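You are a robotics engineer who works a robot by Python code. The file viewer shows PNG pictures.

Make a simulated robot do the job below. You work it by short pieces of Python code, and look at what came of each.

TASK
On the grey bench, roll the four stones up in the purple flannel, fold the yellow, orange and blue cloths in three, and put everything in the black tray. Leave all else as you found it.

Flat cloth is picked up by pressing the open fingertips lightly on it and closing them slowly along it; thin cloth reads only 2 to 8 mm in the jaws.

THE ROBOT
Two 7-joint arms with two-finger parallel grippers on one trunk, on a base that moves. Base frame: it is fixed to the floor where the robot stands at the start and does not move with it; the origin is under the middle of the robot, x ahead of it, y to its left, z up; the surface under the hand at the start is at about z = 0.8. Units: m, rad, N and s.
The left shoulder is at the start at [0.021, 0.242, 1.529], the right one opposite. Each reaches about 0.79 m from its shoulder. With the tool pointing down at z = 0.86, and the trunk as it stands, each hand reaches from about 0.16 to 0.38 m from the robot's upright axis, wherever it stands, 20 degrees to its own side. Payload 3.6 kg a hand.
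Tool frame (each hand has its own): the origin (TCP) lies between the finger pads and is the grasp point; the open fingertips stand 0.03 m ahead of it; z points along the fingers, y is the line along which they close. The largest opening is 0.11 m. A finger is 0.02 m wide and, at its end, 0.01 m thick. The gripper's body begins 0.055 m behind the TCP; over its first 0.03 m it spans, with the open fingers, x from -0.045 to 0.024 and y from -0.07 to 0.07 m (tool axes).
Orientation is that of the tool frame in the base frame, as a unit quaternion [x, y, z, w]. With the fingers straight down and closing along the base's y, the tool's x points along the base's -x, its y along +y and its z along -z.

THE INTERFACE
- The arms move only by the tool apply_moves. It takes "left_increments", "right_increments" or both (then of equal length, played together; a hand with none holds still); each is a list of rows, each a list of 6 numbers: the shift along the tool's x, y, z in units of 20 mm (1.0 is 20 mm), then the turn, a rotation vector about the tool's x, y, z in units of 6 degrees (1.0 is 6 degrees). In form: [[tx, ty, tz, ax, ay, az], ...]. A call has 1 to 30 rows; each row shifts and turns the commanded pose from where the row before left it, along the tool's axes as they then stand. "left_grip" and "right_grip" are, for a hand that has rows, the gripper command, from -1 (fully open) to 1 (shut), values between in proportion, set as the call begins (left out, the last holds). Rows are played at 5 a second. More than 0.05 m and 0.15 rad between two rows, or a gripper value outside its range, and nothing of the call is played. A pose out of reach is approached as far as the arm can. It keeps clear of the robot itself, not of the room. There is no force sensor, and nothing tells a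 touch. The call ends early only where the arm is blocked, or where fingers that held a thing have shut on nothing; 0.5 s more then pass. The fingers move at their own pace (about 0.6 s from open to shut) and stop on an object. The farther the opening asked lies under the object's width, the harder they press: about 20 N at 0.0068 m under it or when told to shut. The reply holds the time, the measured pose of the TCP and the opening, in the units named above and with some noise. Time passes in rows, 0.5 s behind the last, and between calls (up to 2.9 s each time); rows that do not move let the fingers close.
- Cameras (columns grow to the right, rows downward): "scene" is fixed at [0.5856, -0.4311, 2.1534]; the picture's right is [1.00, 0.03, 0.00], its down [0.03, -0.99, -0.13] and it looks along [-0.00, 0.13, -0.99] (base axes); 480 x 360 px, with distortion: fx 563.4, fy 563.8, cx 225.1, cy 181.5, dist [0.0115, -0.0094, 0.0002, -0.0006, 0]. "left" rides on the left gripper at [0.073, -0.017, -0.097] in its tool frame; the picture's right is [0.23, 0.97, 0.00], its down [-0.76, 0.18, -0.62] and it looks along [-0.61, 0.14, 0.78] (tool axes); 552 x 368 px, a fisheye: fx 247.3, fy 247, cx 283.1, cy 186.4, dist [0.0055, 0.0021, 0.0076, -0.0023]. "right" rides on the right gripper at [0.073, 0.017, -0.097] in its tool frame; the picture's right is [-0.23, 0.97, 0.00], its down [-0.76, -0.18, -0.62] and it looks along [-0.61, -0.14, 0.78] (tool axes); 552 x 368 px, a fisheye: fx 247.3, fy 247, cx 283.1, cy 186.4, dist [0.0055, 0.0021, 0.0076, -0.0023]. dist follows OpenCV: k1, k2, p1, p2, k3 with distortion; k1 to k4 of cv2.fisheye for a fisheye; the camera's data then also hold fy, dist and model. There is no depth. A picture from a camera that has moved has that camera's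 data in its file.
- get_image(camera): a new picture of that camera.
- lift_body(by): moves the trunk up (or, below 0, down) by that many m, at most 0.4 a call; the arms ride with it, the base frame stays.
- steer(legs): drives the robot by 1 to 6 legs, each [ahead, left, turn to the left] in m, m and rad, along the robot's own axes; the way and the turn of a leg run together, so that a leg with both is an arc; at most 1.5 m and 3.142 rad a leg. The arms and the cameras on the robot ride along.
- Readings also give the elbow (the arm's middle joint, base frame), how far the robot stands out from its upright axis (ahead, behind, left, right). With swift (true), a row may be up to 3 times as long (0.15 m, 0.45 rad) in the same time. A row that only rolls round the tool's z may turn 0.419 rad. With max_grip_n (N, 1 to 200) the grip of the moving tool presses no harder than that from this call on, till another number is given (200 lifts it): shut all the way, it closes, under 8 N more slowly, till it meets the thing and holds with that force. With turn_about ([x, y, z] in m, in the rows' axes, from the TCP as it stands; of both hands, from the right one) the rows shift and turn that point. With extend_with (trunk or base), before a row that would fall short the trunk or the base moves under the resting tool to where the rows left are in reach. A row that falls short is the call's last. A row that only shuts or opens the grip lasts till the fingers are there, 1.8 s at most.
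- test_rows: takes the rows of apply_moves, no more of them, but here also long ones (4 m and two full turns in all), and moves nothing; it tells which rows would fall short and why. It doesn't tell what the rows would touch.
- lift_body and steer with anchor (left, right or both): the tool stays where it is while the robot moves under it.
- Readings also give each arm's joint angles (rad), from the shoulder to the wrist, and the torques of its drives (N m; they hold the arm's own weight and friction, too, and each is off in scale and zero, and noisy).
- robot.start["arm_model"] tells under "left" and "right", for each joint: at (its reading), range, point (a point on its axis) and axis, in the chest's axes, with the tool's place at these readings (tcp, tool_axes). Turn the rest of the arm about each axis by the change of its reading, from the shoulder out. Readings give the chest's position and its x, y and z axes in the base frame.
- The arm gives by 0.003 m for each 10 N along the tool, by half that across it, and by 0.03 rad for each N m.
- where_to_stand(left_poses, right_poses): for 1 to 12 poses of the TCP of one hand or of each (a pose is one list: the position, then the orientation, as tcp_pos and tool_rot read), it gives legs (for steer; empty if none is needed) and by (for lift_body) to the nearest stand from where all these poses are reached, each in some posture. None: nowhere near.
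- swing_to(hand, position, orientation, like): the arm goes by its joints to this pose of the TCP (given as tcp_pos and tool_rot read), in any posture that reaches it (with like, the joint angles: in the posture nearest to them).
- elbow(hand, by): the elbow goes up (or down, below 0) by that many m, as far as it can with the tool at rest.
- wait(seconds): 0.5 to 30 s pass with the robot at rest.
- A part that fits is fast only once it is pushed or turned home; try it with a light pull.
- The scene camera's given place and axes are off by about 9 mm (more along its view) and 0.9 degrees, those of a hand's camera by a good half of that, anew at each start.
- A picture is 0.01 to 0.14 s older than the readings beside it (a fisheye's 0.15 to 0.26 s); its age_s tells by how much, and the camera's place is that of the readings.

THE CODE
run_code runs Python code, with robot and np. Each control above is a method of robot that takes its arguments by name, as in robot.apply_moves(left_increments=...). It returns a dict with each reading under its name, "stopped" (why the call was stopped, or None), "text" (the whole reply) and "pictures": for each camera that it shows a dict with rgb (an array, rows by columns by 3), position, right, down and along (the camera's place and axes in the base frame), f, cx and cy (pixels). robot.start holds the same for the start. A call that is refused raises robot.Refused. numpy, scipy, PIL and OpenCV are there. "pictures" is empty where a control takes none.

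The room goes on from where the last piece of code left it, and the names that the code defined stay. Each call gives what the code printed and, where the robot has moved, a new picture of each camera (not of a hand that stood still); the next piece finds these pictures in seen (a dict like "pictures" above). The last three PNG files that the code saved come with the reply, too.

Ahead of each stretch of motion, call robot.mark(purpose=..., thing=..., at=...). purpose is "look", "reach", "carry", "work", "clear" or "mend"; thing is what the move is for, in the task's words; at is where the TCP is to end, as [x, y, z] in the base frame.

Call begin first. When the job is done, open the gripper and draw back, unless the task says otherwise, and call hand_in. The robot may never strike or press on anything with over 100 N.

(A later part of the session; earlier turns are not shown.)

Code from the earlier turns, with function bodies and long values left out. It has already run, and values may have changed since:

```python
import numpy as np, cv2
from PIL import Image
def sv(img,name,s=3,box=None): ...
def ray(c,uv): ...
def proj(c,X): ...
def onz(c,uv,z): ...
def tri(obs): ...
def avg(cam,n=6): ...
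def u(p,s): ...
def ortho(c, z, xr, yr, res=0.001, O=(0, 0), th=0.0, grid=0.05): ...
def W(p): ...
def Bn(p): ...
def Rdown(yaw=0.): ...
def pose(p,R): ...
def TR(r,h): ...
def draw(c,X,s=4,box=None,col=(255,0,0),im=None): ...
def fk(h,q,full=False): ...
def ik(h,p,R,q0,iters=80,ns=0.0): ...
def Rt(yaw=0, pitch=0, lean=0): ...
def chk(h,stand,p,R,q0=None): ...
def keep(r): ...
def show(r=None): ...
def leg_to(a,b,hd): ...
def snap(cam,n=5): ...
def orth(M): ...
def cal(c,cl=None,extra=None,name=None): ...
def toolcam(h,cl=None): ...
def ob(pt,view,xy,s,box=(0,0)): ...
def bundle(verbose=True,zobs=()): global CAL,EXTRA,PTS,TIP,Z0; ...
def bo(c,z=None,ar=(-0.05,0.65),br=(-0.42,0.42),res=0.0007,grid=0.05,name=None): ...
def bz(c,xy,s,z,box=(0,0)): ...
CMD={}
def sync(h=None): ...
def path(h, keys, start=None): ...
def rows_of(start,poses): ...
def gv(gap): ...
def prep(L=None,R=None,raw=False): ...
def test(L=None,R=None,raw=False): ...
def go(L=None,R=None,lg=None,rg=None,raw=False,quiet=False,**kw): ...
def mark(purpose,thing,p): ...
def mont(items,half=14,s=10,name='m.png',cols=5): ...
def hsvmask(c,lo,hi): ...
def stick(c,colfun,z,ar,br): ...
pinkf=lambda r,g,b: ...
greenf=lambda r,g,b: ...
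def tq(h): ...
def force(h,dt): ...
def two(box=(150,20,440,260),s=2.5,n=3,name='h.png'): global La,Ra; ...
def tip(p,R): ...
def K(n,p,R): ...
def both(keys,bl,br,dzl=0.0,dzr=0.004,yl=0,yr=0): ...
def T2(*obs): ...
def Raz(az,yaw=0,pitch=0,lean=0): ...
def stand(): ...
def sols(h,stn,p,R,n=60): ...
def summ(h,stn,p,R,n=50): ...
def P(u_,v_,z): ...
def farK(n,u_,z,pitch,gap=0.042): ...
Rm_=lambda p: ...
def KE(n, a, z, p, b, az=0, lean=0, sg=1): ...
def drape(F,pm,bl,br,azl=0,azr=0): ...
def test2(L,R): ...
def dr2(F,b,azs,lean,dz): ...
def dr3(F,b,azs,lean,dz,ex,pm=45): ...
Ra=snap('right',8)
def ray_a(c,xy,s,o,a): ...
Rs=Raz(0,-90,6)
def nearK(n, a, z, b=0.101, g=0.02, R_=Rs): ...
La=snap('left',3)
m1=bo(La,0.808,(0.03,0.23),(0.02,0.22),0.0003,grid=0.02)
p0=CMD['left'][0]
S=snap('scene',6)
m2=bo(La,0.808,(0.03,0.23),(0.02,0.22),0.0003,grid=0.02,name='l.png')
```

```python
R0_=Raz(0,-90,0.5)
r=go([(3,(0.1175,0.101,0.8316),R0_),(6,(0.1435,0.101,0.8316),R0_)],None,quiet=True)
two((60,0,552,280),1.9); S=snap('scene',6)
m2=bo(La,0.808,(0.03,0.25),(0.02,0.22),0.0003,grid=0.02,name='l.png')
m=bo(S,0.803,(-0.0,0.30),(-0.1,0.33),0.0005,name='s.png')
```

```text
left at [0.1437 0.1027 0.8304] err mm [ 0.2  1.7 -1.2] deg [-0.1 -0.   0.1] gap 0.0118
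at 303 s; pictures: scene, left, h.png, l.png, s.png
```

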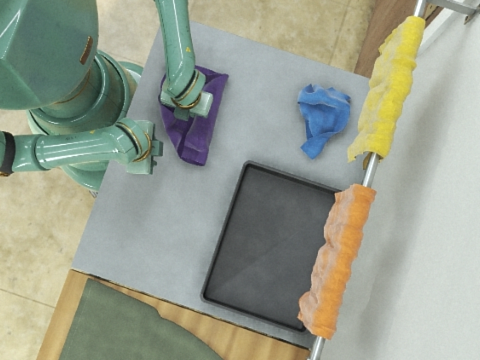

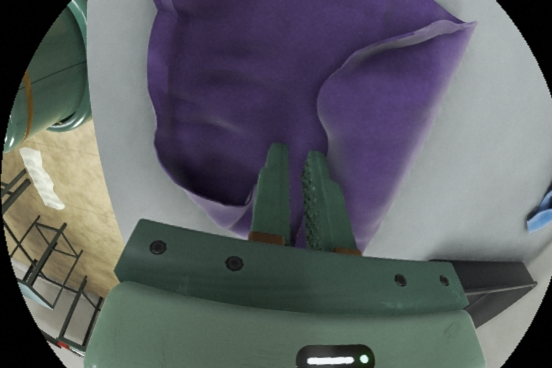

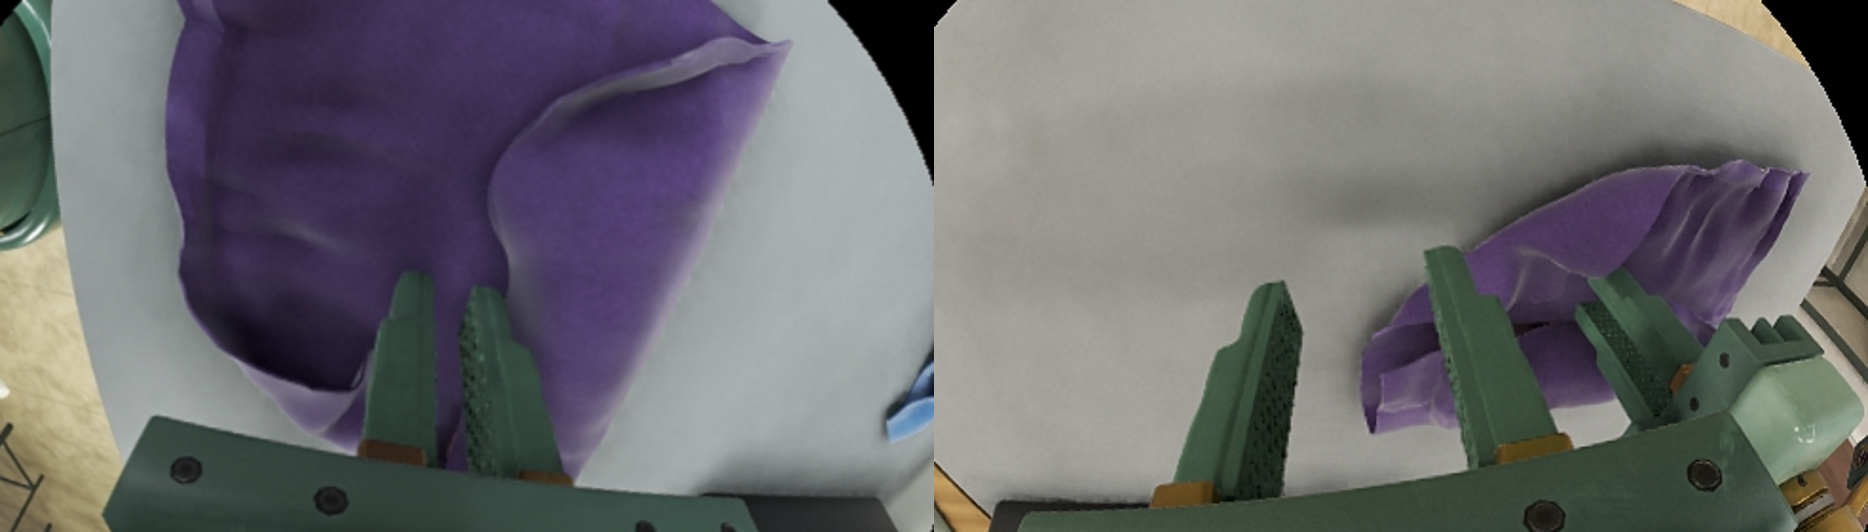

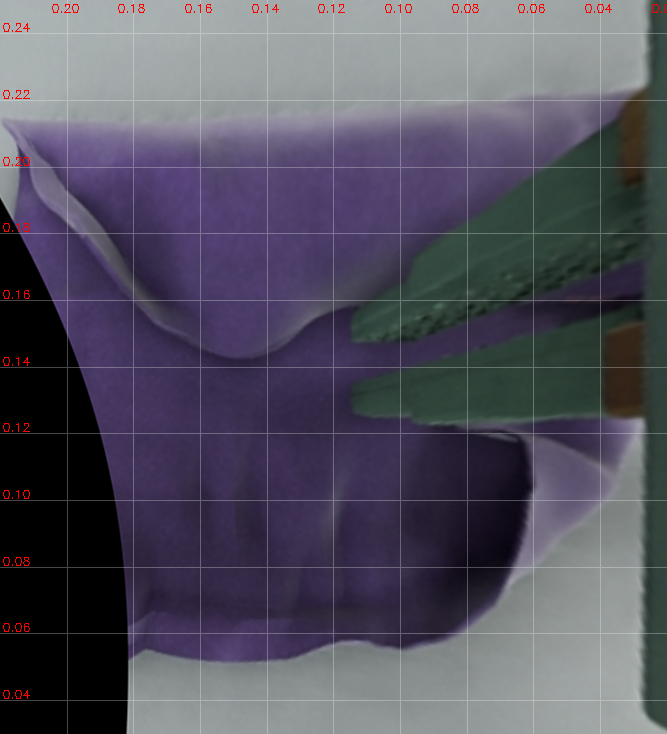

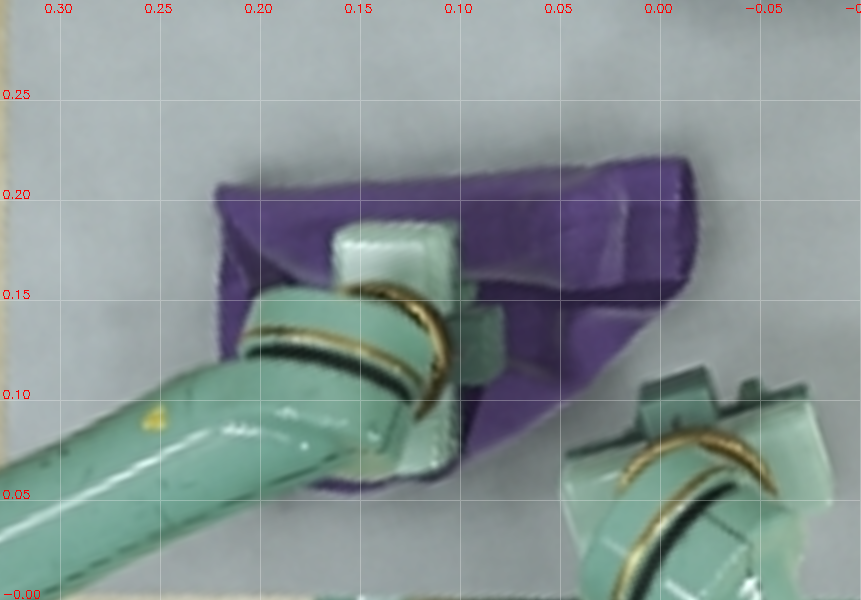

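```python
R3_=Raz(0,-90,3)
r=go([(2,(0.1425,0.101,0.8298),R3_)],None,quiet=True)
r=go([(1,None,None)],None,lg=0.024,quiet=True)
La=snap('left',3); m1=bo(La,0.808,(0.03,0.25),(0.02,0.22),0.0003,grid=0.02)
r=go([(1,(0.1425,0.101,0.8301),R3_)],None,lg=0.034,quiet=True)
two((60,0,552,280),1.9); S=snap('scene',6)
m2=bo(La,0.808,(0.03,0.25),(0.02,0.22),0.0003,grid=0.02)
Image.fromarray(np.hstack([m1,m2])).save('l.png')
m=bo(S,0.803,(-0.0,0.30),(-0.1,0.33),0.0005,name='s.png')
```

```text
left at [0.1427 0.1022 0.8302] err mm [0.2 1.2 0.4] deg [-0.1  0.1 -0. ] gap 0.012
left at [0.1435 0.102  0.8305] err mm [1.  1.  0.7] deg [-0.1 -0.  -0. ] gap 0.0237
left at [0.1436 0.1024 0.8308] err mm [1.1 1.4 0.7] deg [-0.1 -0.  -0.1] gap 0.0325
at 305 s; pictures: scene, left, h.png, l.png, s.png
```

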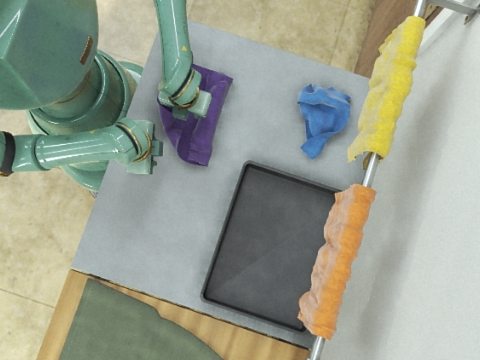

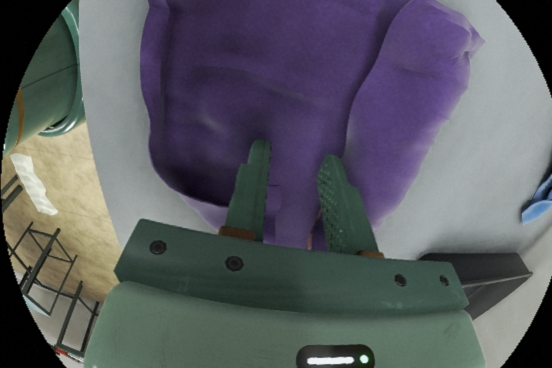

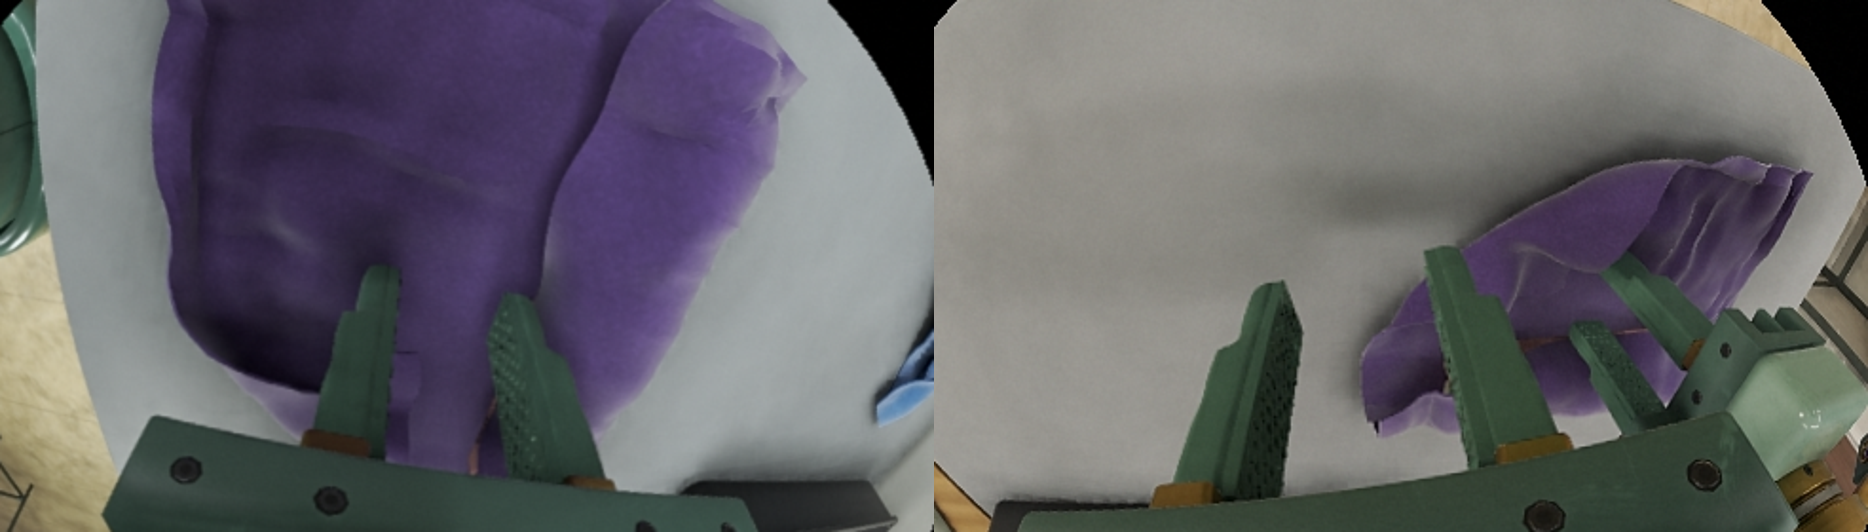

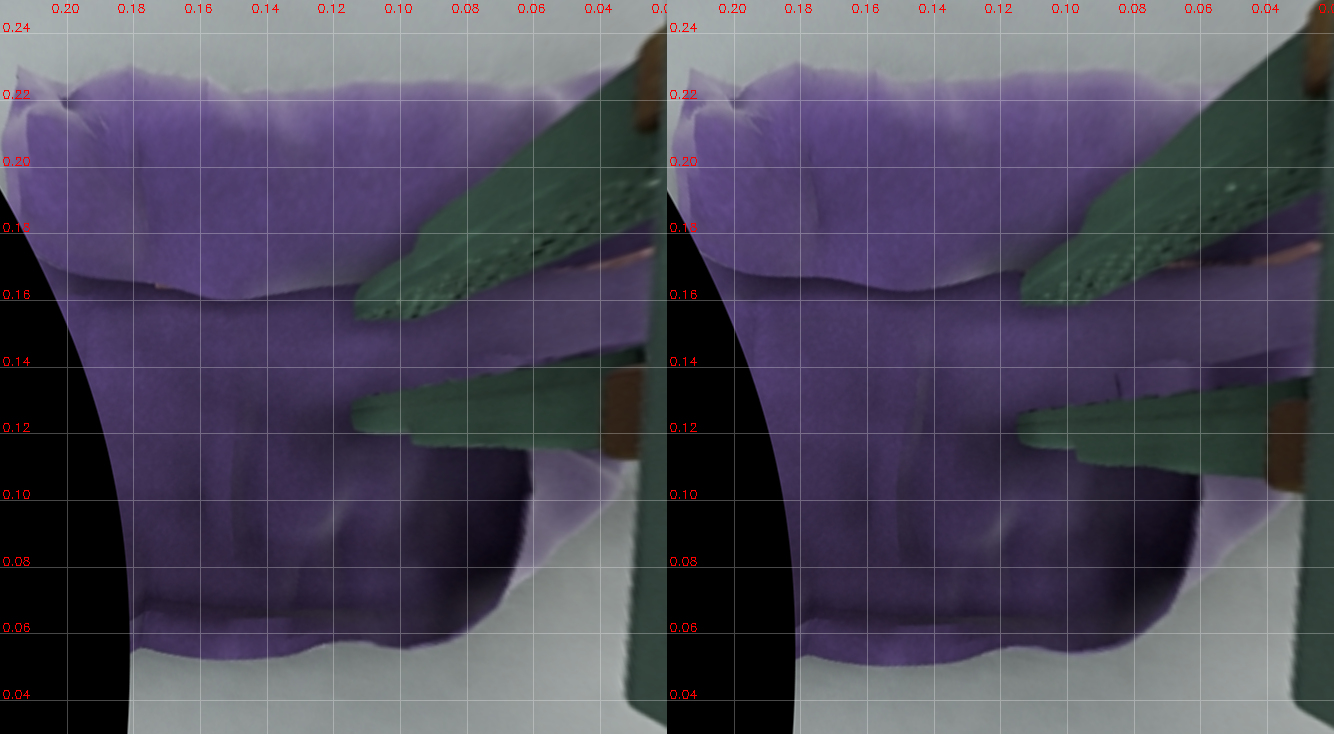

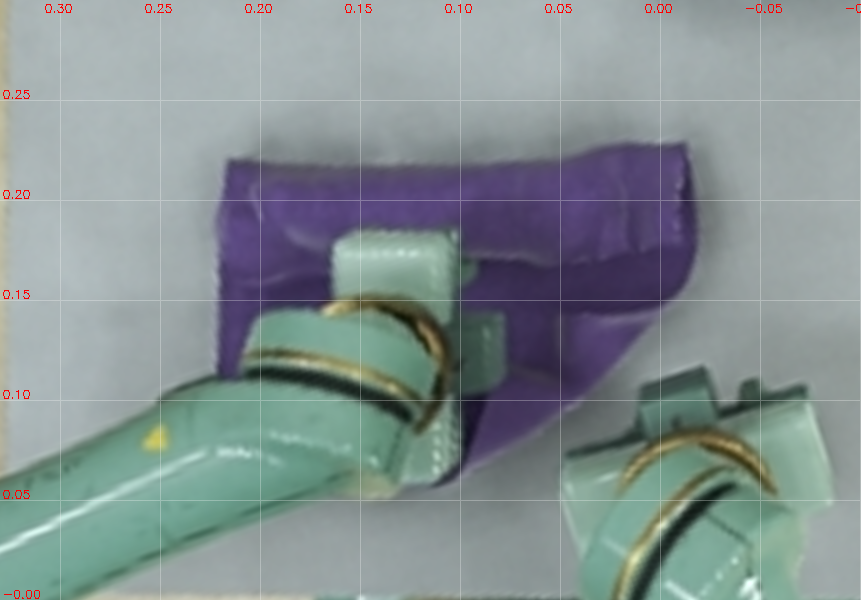

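```python
mark('reach','purple flannel, near edge',(0.06,0.18,0.831))
Lk=[(2,(0.136,0.101,0.836),R3_),(3,(0.120,0.112,0.866),Raz(0,-80,2)),(7,(0.085,0.165,0.868),Rt(-32)),(6,(0.061,0.182,0.853),Rt(0))]
Rk=[(5,(0.10,-0.035,0.884),Raz(14,6,7,5)),(7,(0.105,0.005,0.884),Raz(6,42,3,2)),(6,(0.113,0.046,0.874),Rt(66))]
t=test(Lk,Rk)
if 'every row' in t:
    r=go(Lk,Rk,lg=0.05,rg=0.045)
    two((90,0,500,300),2.1); S=snap('scene',6)
    m1=bo(La,0.806,(0.0,0.2),(0.08,0.26),0.00028,grid=0.01); m2=bo(Ra,0.812,(0.0,0.2),(-0.04,0.14),0.00028,grid=0.01)
    Image.fromarray(np.hstack([m1,m2])).save('l.png')
    m=bo(S,0.803,(-0.0,0.30),(-0.1,0.33),0.0005,name='s.png')
```

```text
TEST every row is in reach
left at [0.0619 0.183  0.8519] err mm [ 0.9  1.  -1.1] deg [ 0. -0.  0.] gap 0.0504
right at [0.1129 0.0463 0.873 ] err mm [-0.1  0.3 -1. ] deg [ 0.1 -0.1 -0.2] gap 0.0446
left B [0.0619 0.183  0.8519] z [ 0.  0. -1.] y [-0.  1.  0.] gap 0.0504 q [0.23, 0.27, -0.87, 1.97, 1.19, -2.36, 1.84] elb [-0.11  0.41  0.99]
right B [0.1129 0.0463 0.873 ] z [ 0.002  0.001 -1.   ] y [-0.912  0.409 -0.001] gap 0.0446 q [0.34, 0.15, -0.79, 1.84, 2.49, 2.46, 1.89] elb [-0.08 -0.16  0.99]
t 308.7 base [-0.219  0.108] -0.4 chest z 1.289 out [0.4, 0.3, 0.37, 0.33] stopped None
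at 309 s; pictures: scene, right, left, h.png, l.png, s.png
```

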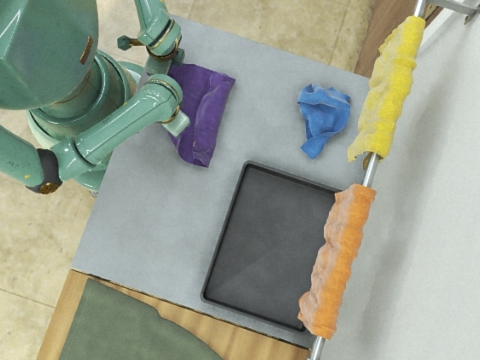

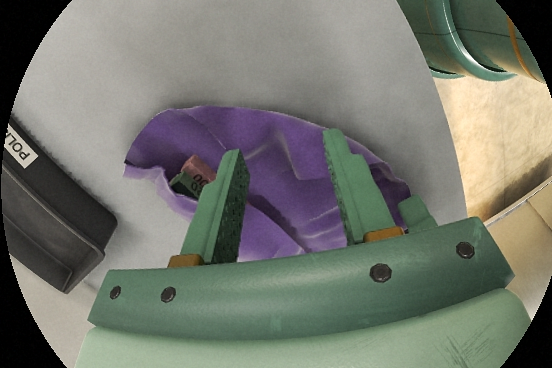

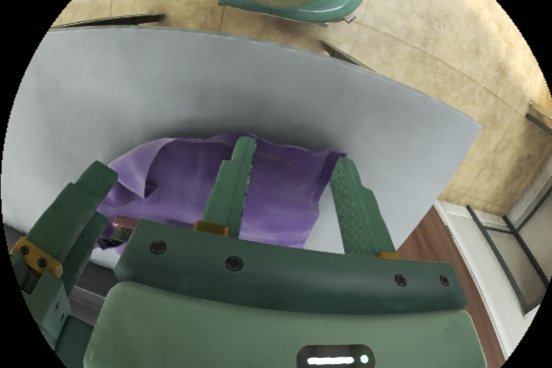

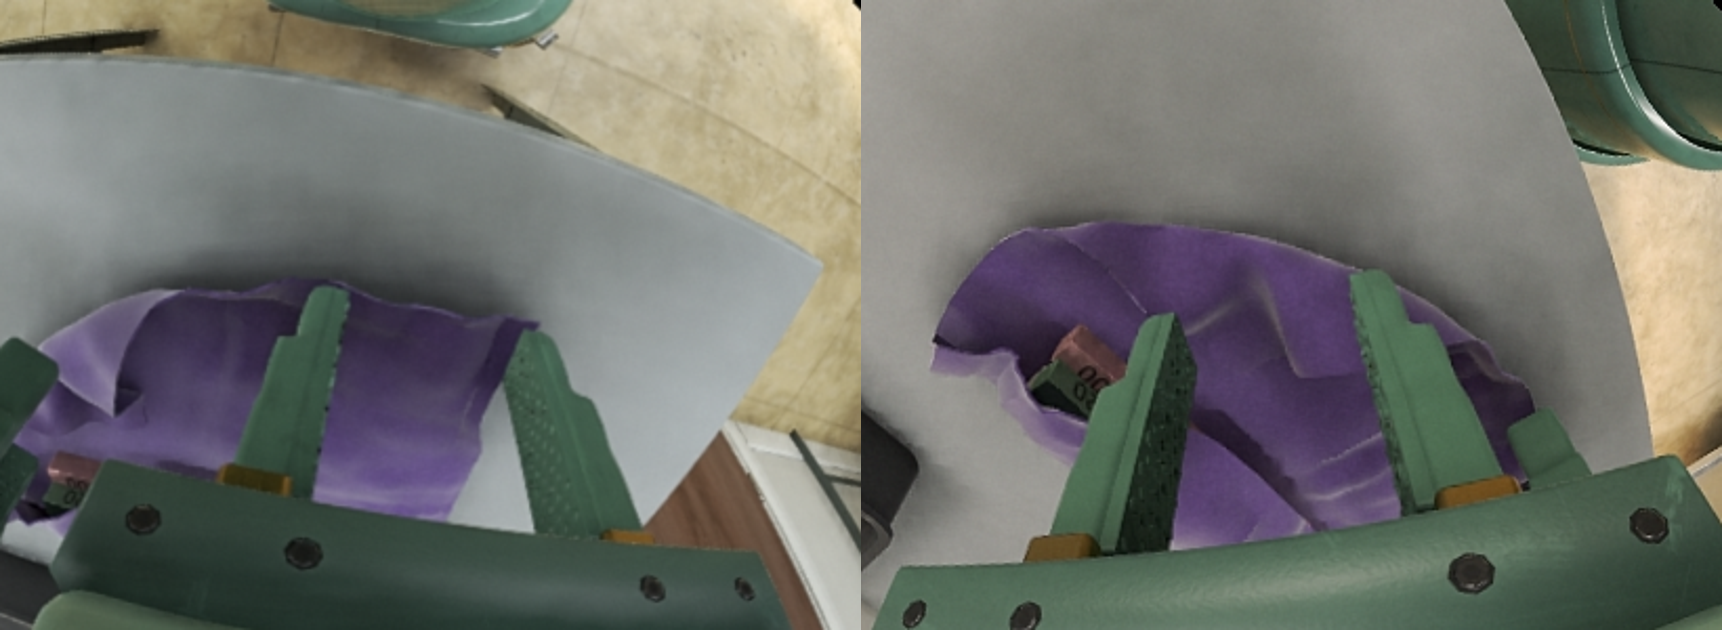

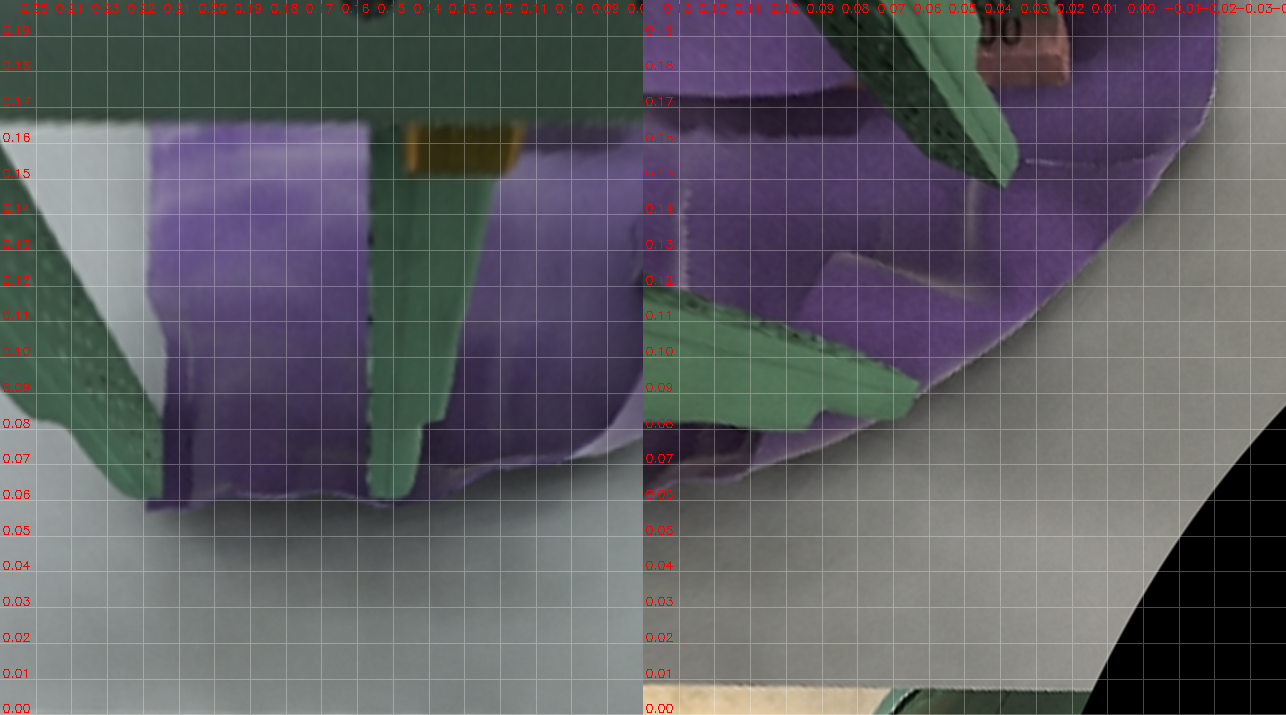

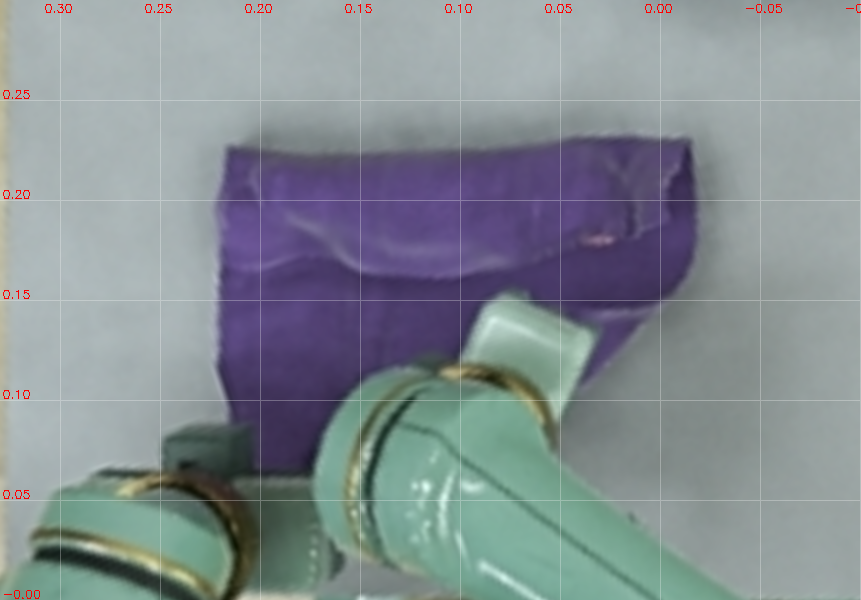

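```python
Rr_=Raz(72,0,10)
L1=[(3,(0.063,0.179,0.8299),Rt(0))]; R1=[K(3,(0.112,0.066,0.8090),Rr_)]
L2=[(5,(0.063,0.174,0.8299),Rt(0)),(2,None,None)]; R2=[(7,None,None)]
t=test(L1+L2,R1+R2)
if 'every row' in t:
    r=go(L1,R1,lg=0.056,quiet=True)
    two((90,0,500,300),2.1,name='h0.png')
```

```text
TEST every row is in reach
left at [0.064  0.1802 0.8299] err mm [1.  1.2 0. ] deg [ 0.3 -0.2 -0.1] gap 0.0554
right at [0.1103 0.0616 0.8372] err mm [-0.1  0.6 -1.3] deg [-0.  -0.  -0.1] gap 0.0446
at 310 s; pictures: scene, right, left, h0.png
```

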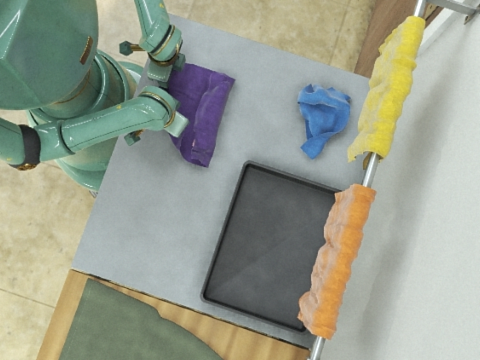

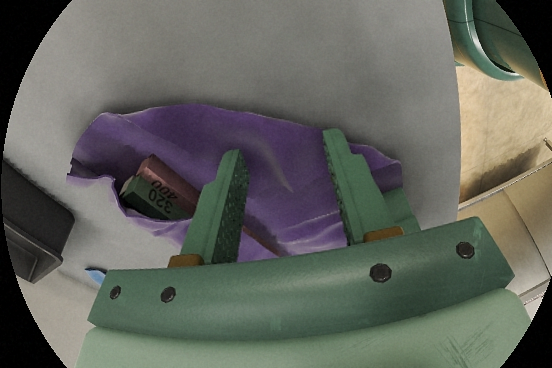

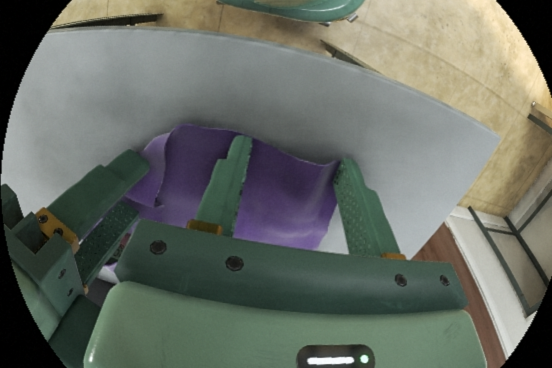

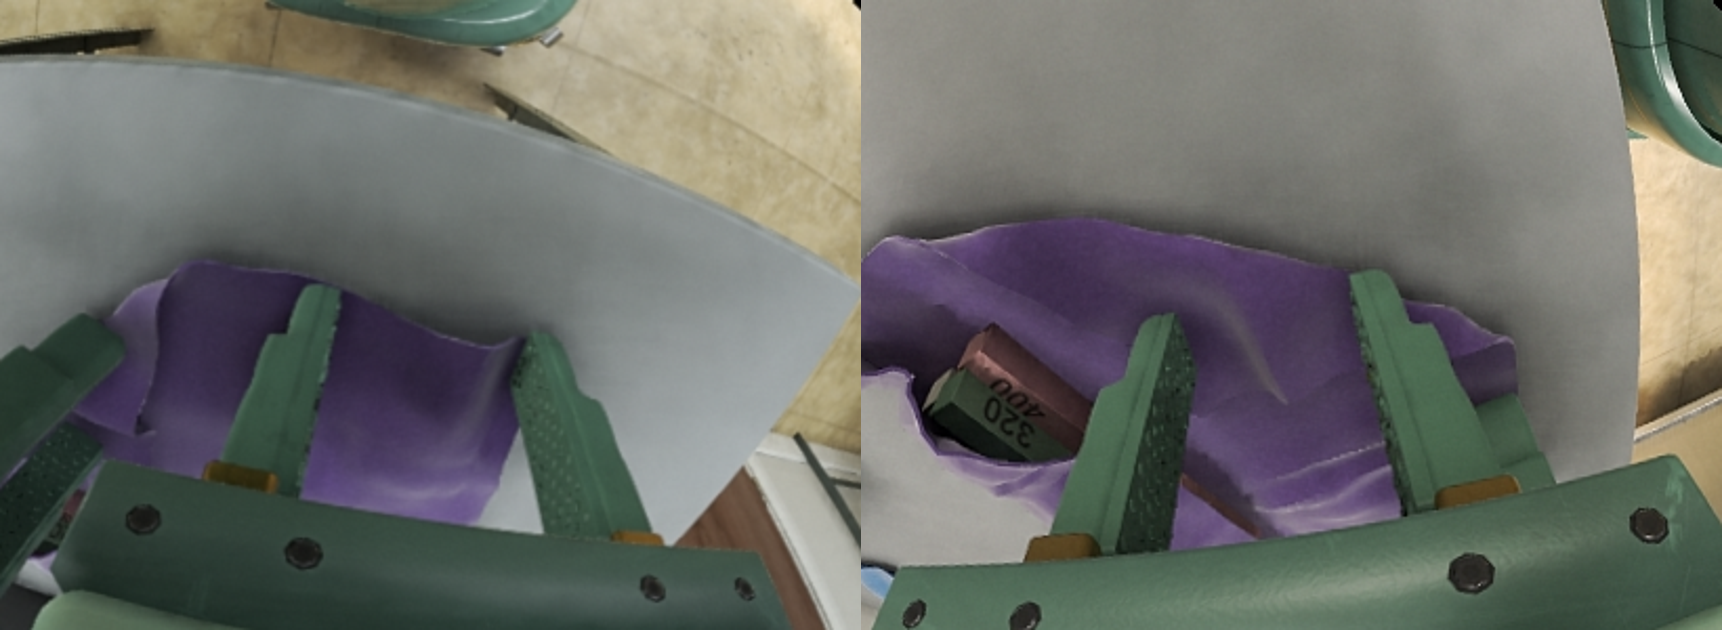

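```python
L2=[(5,(0.063,0.174,0.8293),Rt(0)),(1,None,None)]; R2=[(6,None,None)]
r=go(L2,R2,lg=0,rg=0,max_grip_n=7.5,quiet=True)
two((90,0,500,300),2.1); S=snap('scene',4)
m=bo(S,0.803,(-0.0,0.30),(-0.1,0.33),0.0005,name='s.png')
```

```text
left at [0.0638 0.1757 0.8303] err mm [0.8 1.7 1. ] deg [-0.1 -0.  -0.2] gap 0.0029
right at [0.1102 0.0619 0.8373] err mm [-0.2  0.9 -1.2] deg [ 0.   0.1 -0.1] gap 0.0026
at 316 s; pictures: scene, right, left, h.png, s.png
```

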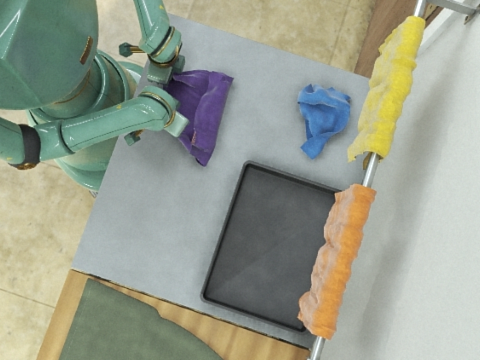

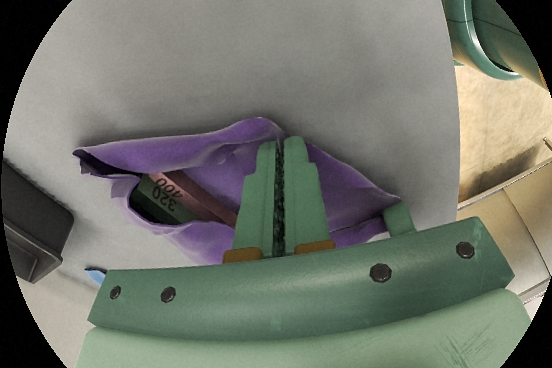

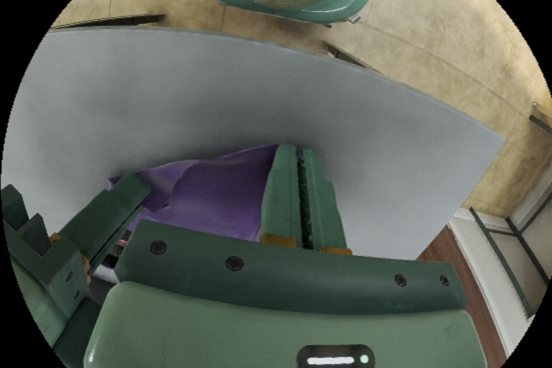

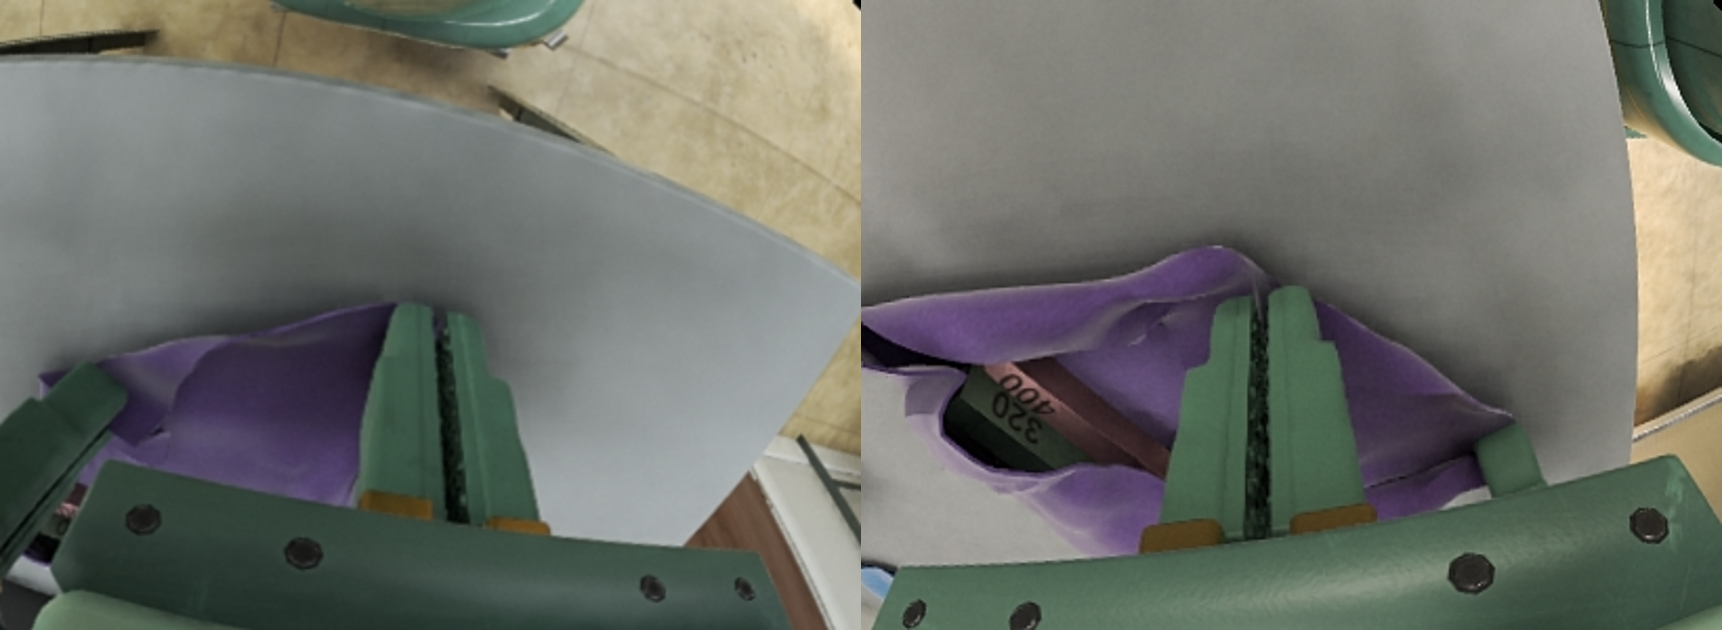

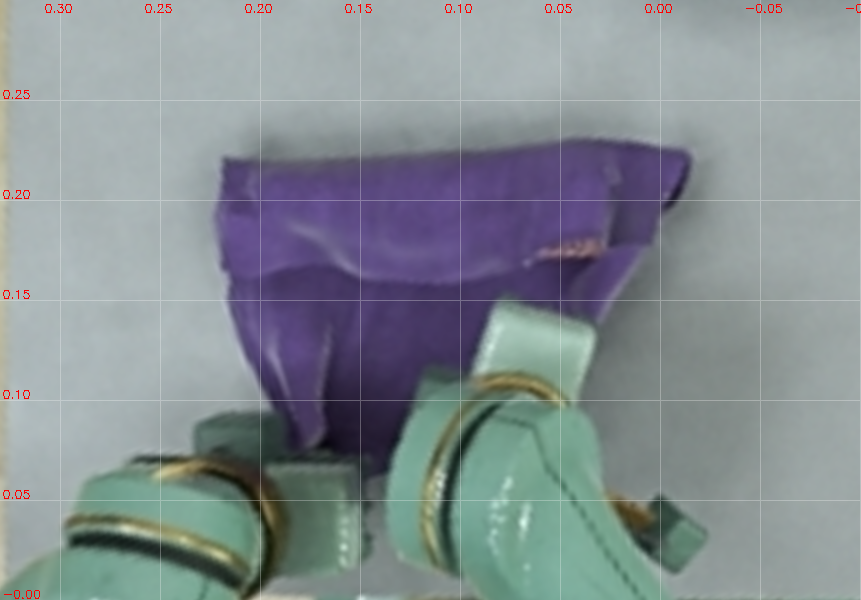

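```python
Lk=[KE(4,0.090,0.840,-4,0.173,0,-2,-1),KE(3,0.130,0.877,-14,0.166,0,-5,-1),KE(3,0.180,0.882,-24,0.162,0,-7,-1),KE(2,0.213,0.853,-29,0.162,0,-7,-1),KE(2,0.223,0.839,-30,0.162,0,-7,-1)]
Rk=[K(4,(0.112,0.058,0.843),Raz(58,0,9,2)),K(3,(0.135,0.047,0.877),Raz(39,0,3,5)),K(3,(0.178,0.042,0.884),Raz(21,0,-7,7)),K(2,(0.214,0.042,0.861),Raz(10,0,-15,7)),K(2,(0.229,0.042,0.841),Raz(6,0,-19,7))]
t=test(Lk,Rk)
if 'every row' in t:
    mark('work','purple flannel, outer turn',Lk[-1][1])
    r=go(Lk,Rk,lg=0,rg=0,max_grip_n=20)
    two((60,0,500,300),2.0); S=snap('scene',4)
    m=bo(S,0.803,(0.05,0.35),(-0.1,0.33),0.0005,name='s.png')
```

```text
TEST every row is in reach
left at [0.2295 0.1676 0.869 ] err mm [ 0.2  1.9 -0.8] deg [-0.1 -0.  -0.1] gap 0.0027
right at [0.2391 0.0406 0.8687] err mm [ 0.   1.3 -0.5] deg [0.1 0.2 0.3] gap 0.0023
left B [0.2295 0.1676 0.869 ] z [-0.496 -0.122 -0.86 ] y [-0.06   0.993 -0.107] gap 0.0027 q [0.92, -0.04, -0.77, 0.7, 1.74, -2.29, 1.4] elb [0.07 0.32 1.1 ]
right B [0.2391 0.0406 0.8687] z [-0.338  0.087 -0.937] y [-0.069  0.991  0.117] gap 0.0023 q [0.72, -0.26, -0.12, 0.93, 2.22, 2.48, 2.37] elb [ 0.02 -0.05  1.07]
t 319.3 base [-0.219  0.108] -0.4 chest z 1.2893 out [0.6, 0.3, 0.3, 0.31] stopped None
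at 319 s; pictures: scene, right, left, h.png, s.png
```

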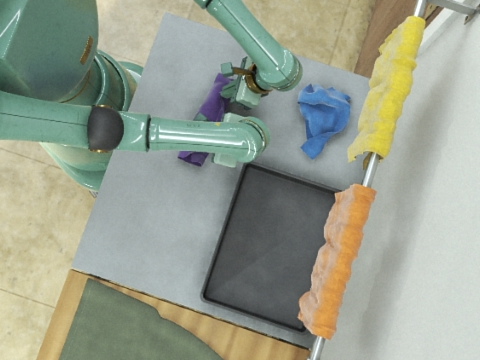

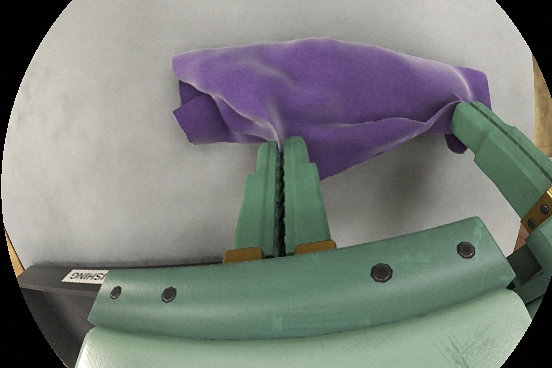

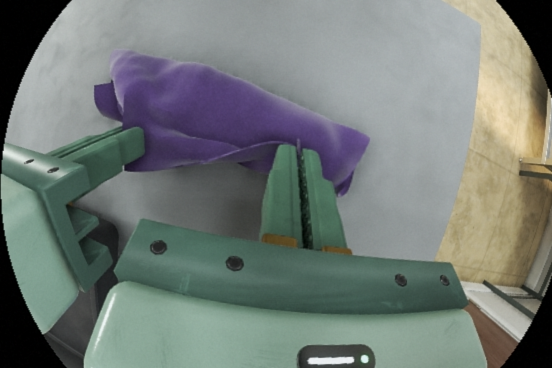

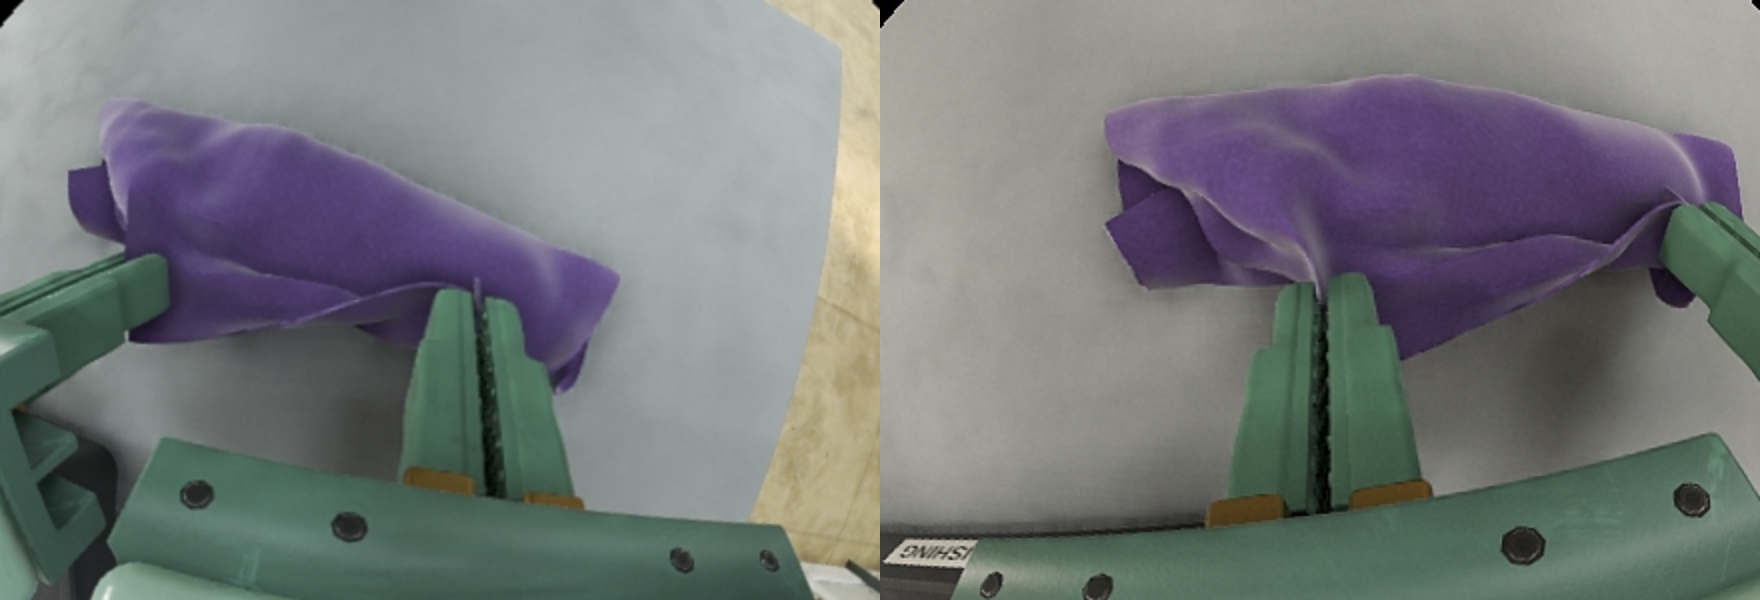

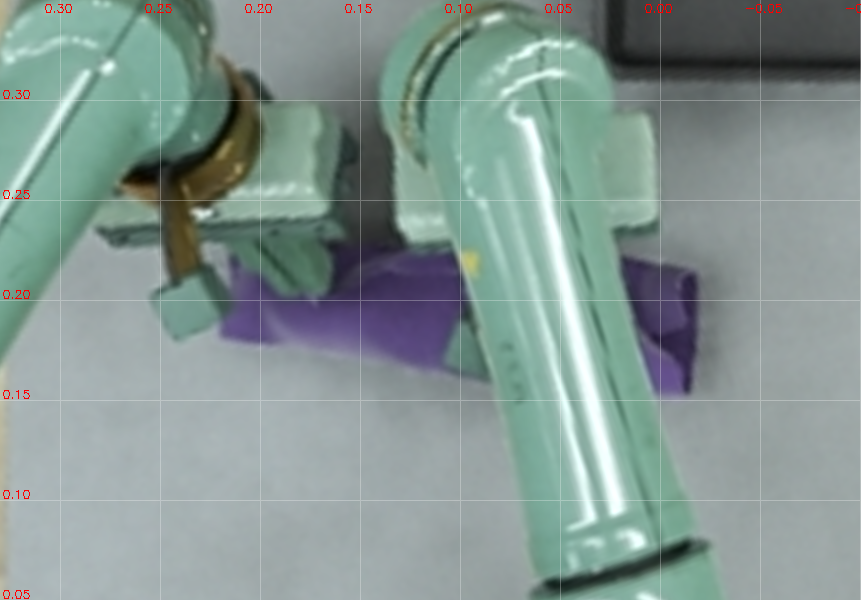

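```python
Lk=[KE(4,0.229,0.834,-30,0.162,0,-7,-1)]
Rk=[K(4,(0.240,0.044,0.817),Raz(5,0,-24,7))]
t=test(Lk,Rk)
if 'every row' in t:
    r=go(Lk,Rk)
    two((60,0,500,300),2.0); S=snap('scene',4)
    m=bo(S,0.803,(0.05,0.35),(-0.1,0.33),0.0005,name='s.png')
```

```text
TEST every row is in reach
left at [0.236  0.1665 0.8636] err mm [ 0.8  0.9 -1.2] deg [-0. -0.  0.] gap 0.0027
right at [0.2517 0.0426 0.8428] err mm [-0.6  1.2 -1.4] deg [-0.1 -0.1  0.1] gap 0.0025
left B [0.236  0.1665 0.8636] z [-0.496 -0.123 -0.86 ] y [-0.061  0.992 -0.106] gap 0.0027 q [0.96, -0.08, -0.77, 0.58, 1.69, -2.22, 1.3] elb [0.08 0.3  1.11]
right B [0.2517 0.0426 0.8428] z [-0.412  0.085 -0.907] y [-0.039  0.993  0.11 ] gap 0.0025 q [0.96, -0.3, 0.1, 0.38, 2.34, 2.07, 2.61] elb [ 0.07 -0.05  1.12]
t 320.6 base [-0.219  0.108] -0.4 chest z 1.2893 out [0.61, 0.3, 0.3, 0.31] stopped None
at 321 s; pictures: scene, right, left, h.png, s.png
```

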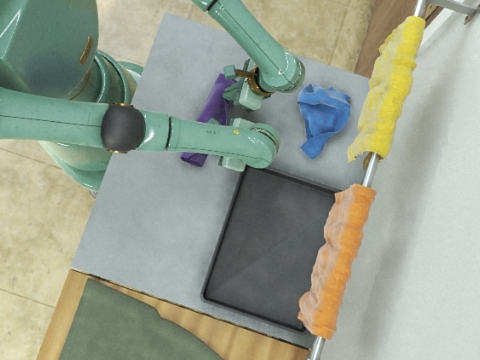

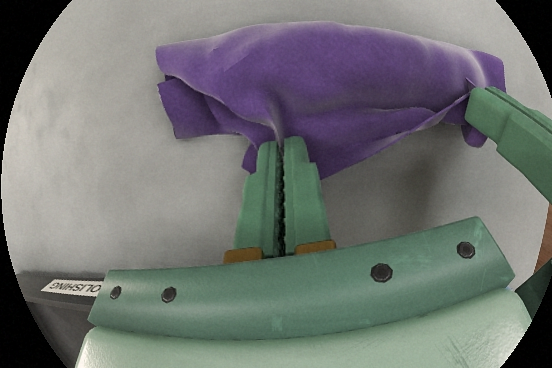

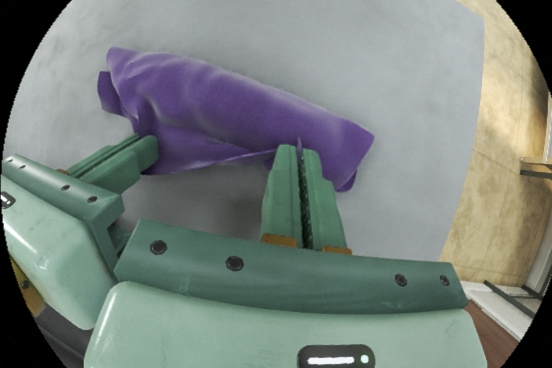

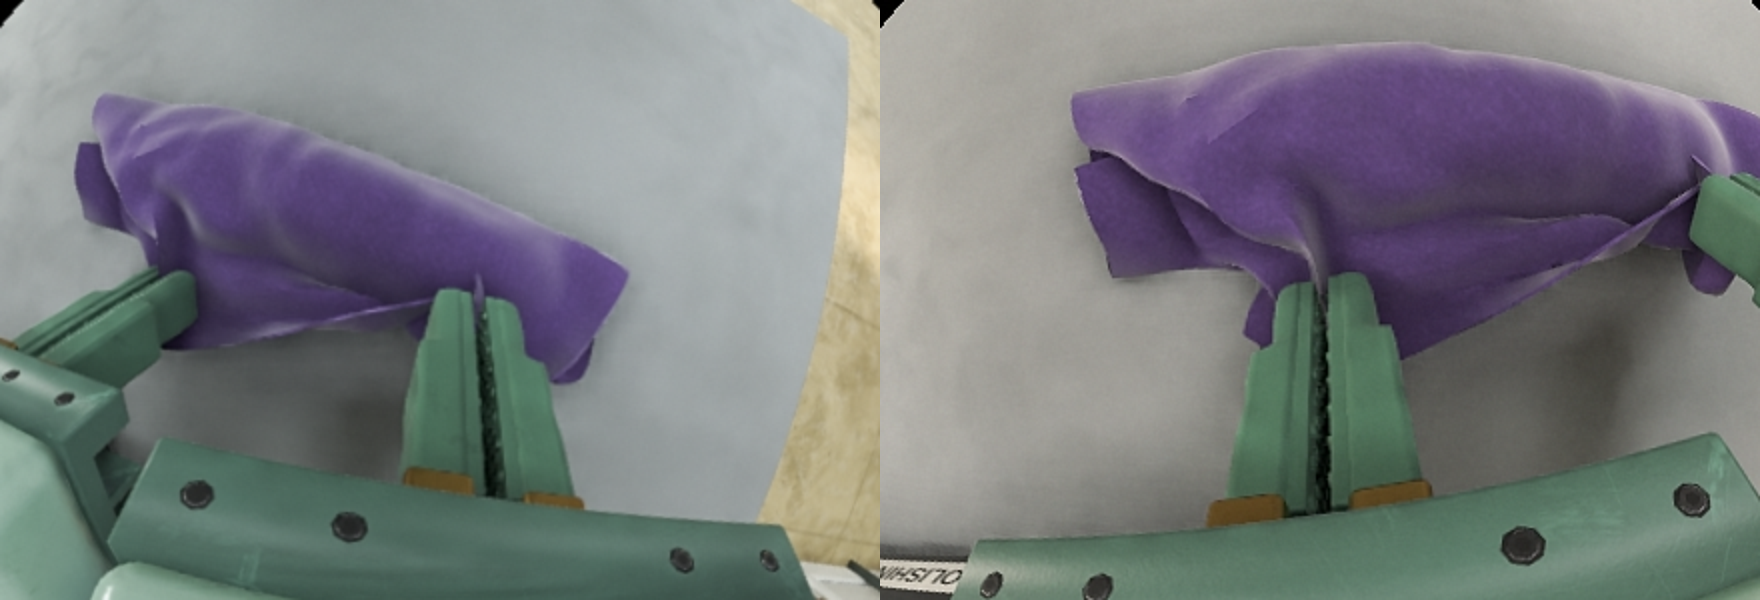

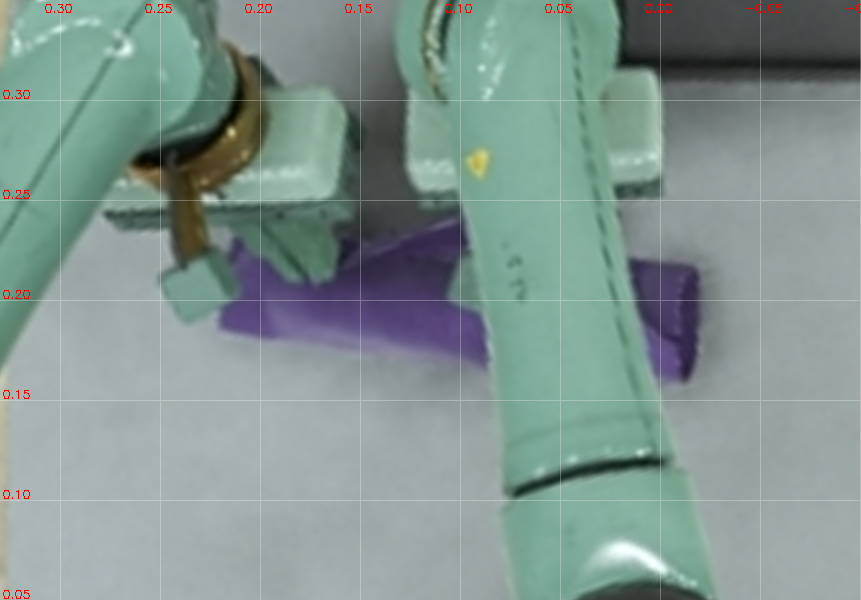

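```python
mark('clear','purple flannel',(0.26,0.18,0.87))
Lk=[KE(2,0.236,0.834,-28,0.164,0,-7,-1),KE(3,0.262,0.830,-16,0.170,0,-5,-1),KE(3,0.272,0.842,-6,0.178,0,-3,-1)]
t=test(Lk,None)
if 'every row' in t:
    r=go(Lk,None,lg=0.04)
    two((60,0,500,300),2.0); S=snap('scene',4)
    m=bo(S,0.803,(0.05,0.35),(-0.1,0.33),0.0005,name='s.png')
```

```text
TEST every row is in reach
left at [0.2657 0.1812 0.8717] err mm [ 0.5  1.6 -1.1] deg [-0.2 -0.1 -0. ] gap 0.0396
left B [0.2657 0.1812 0.8717] z [-0.103 -0.056 -0.993] y [-0.005  0.998 -0.055] gap 0.0396 q [0.83, 0.12, -0.86, 1.13, 1.4, -2.03, 1.38] elb [0.05 0.36 1.07]
right B [0.2518 0.0423 0.8427] z [-0.412  0.083 -0.908] y [-0.038  0.993  0.108] gap 0.0023 q [0.96, -0.3, 0.1, 0.38, 2.34, 2.08, 2.61] elb [ 0.07 -0.05  1.12]
t 322.5 base [-0.219  0.108] -0.4 chest z 1.2893 out [0.61, 0.3, 0.33, 0.31] stopped None
at 323 s; pictures: scene, left, h.png, s.png
```

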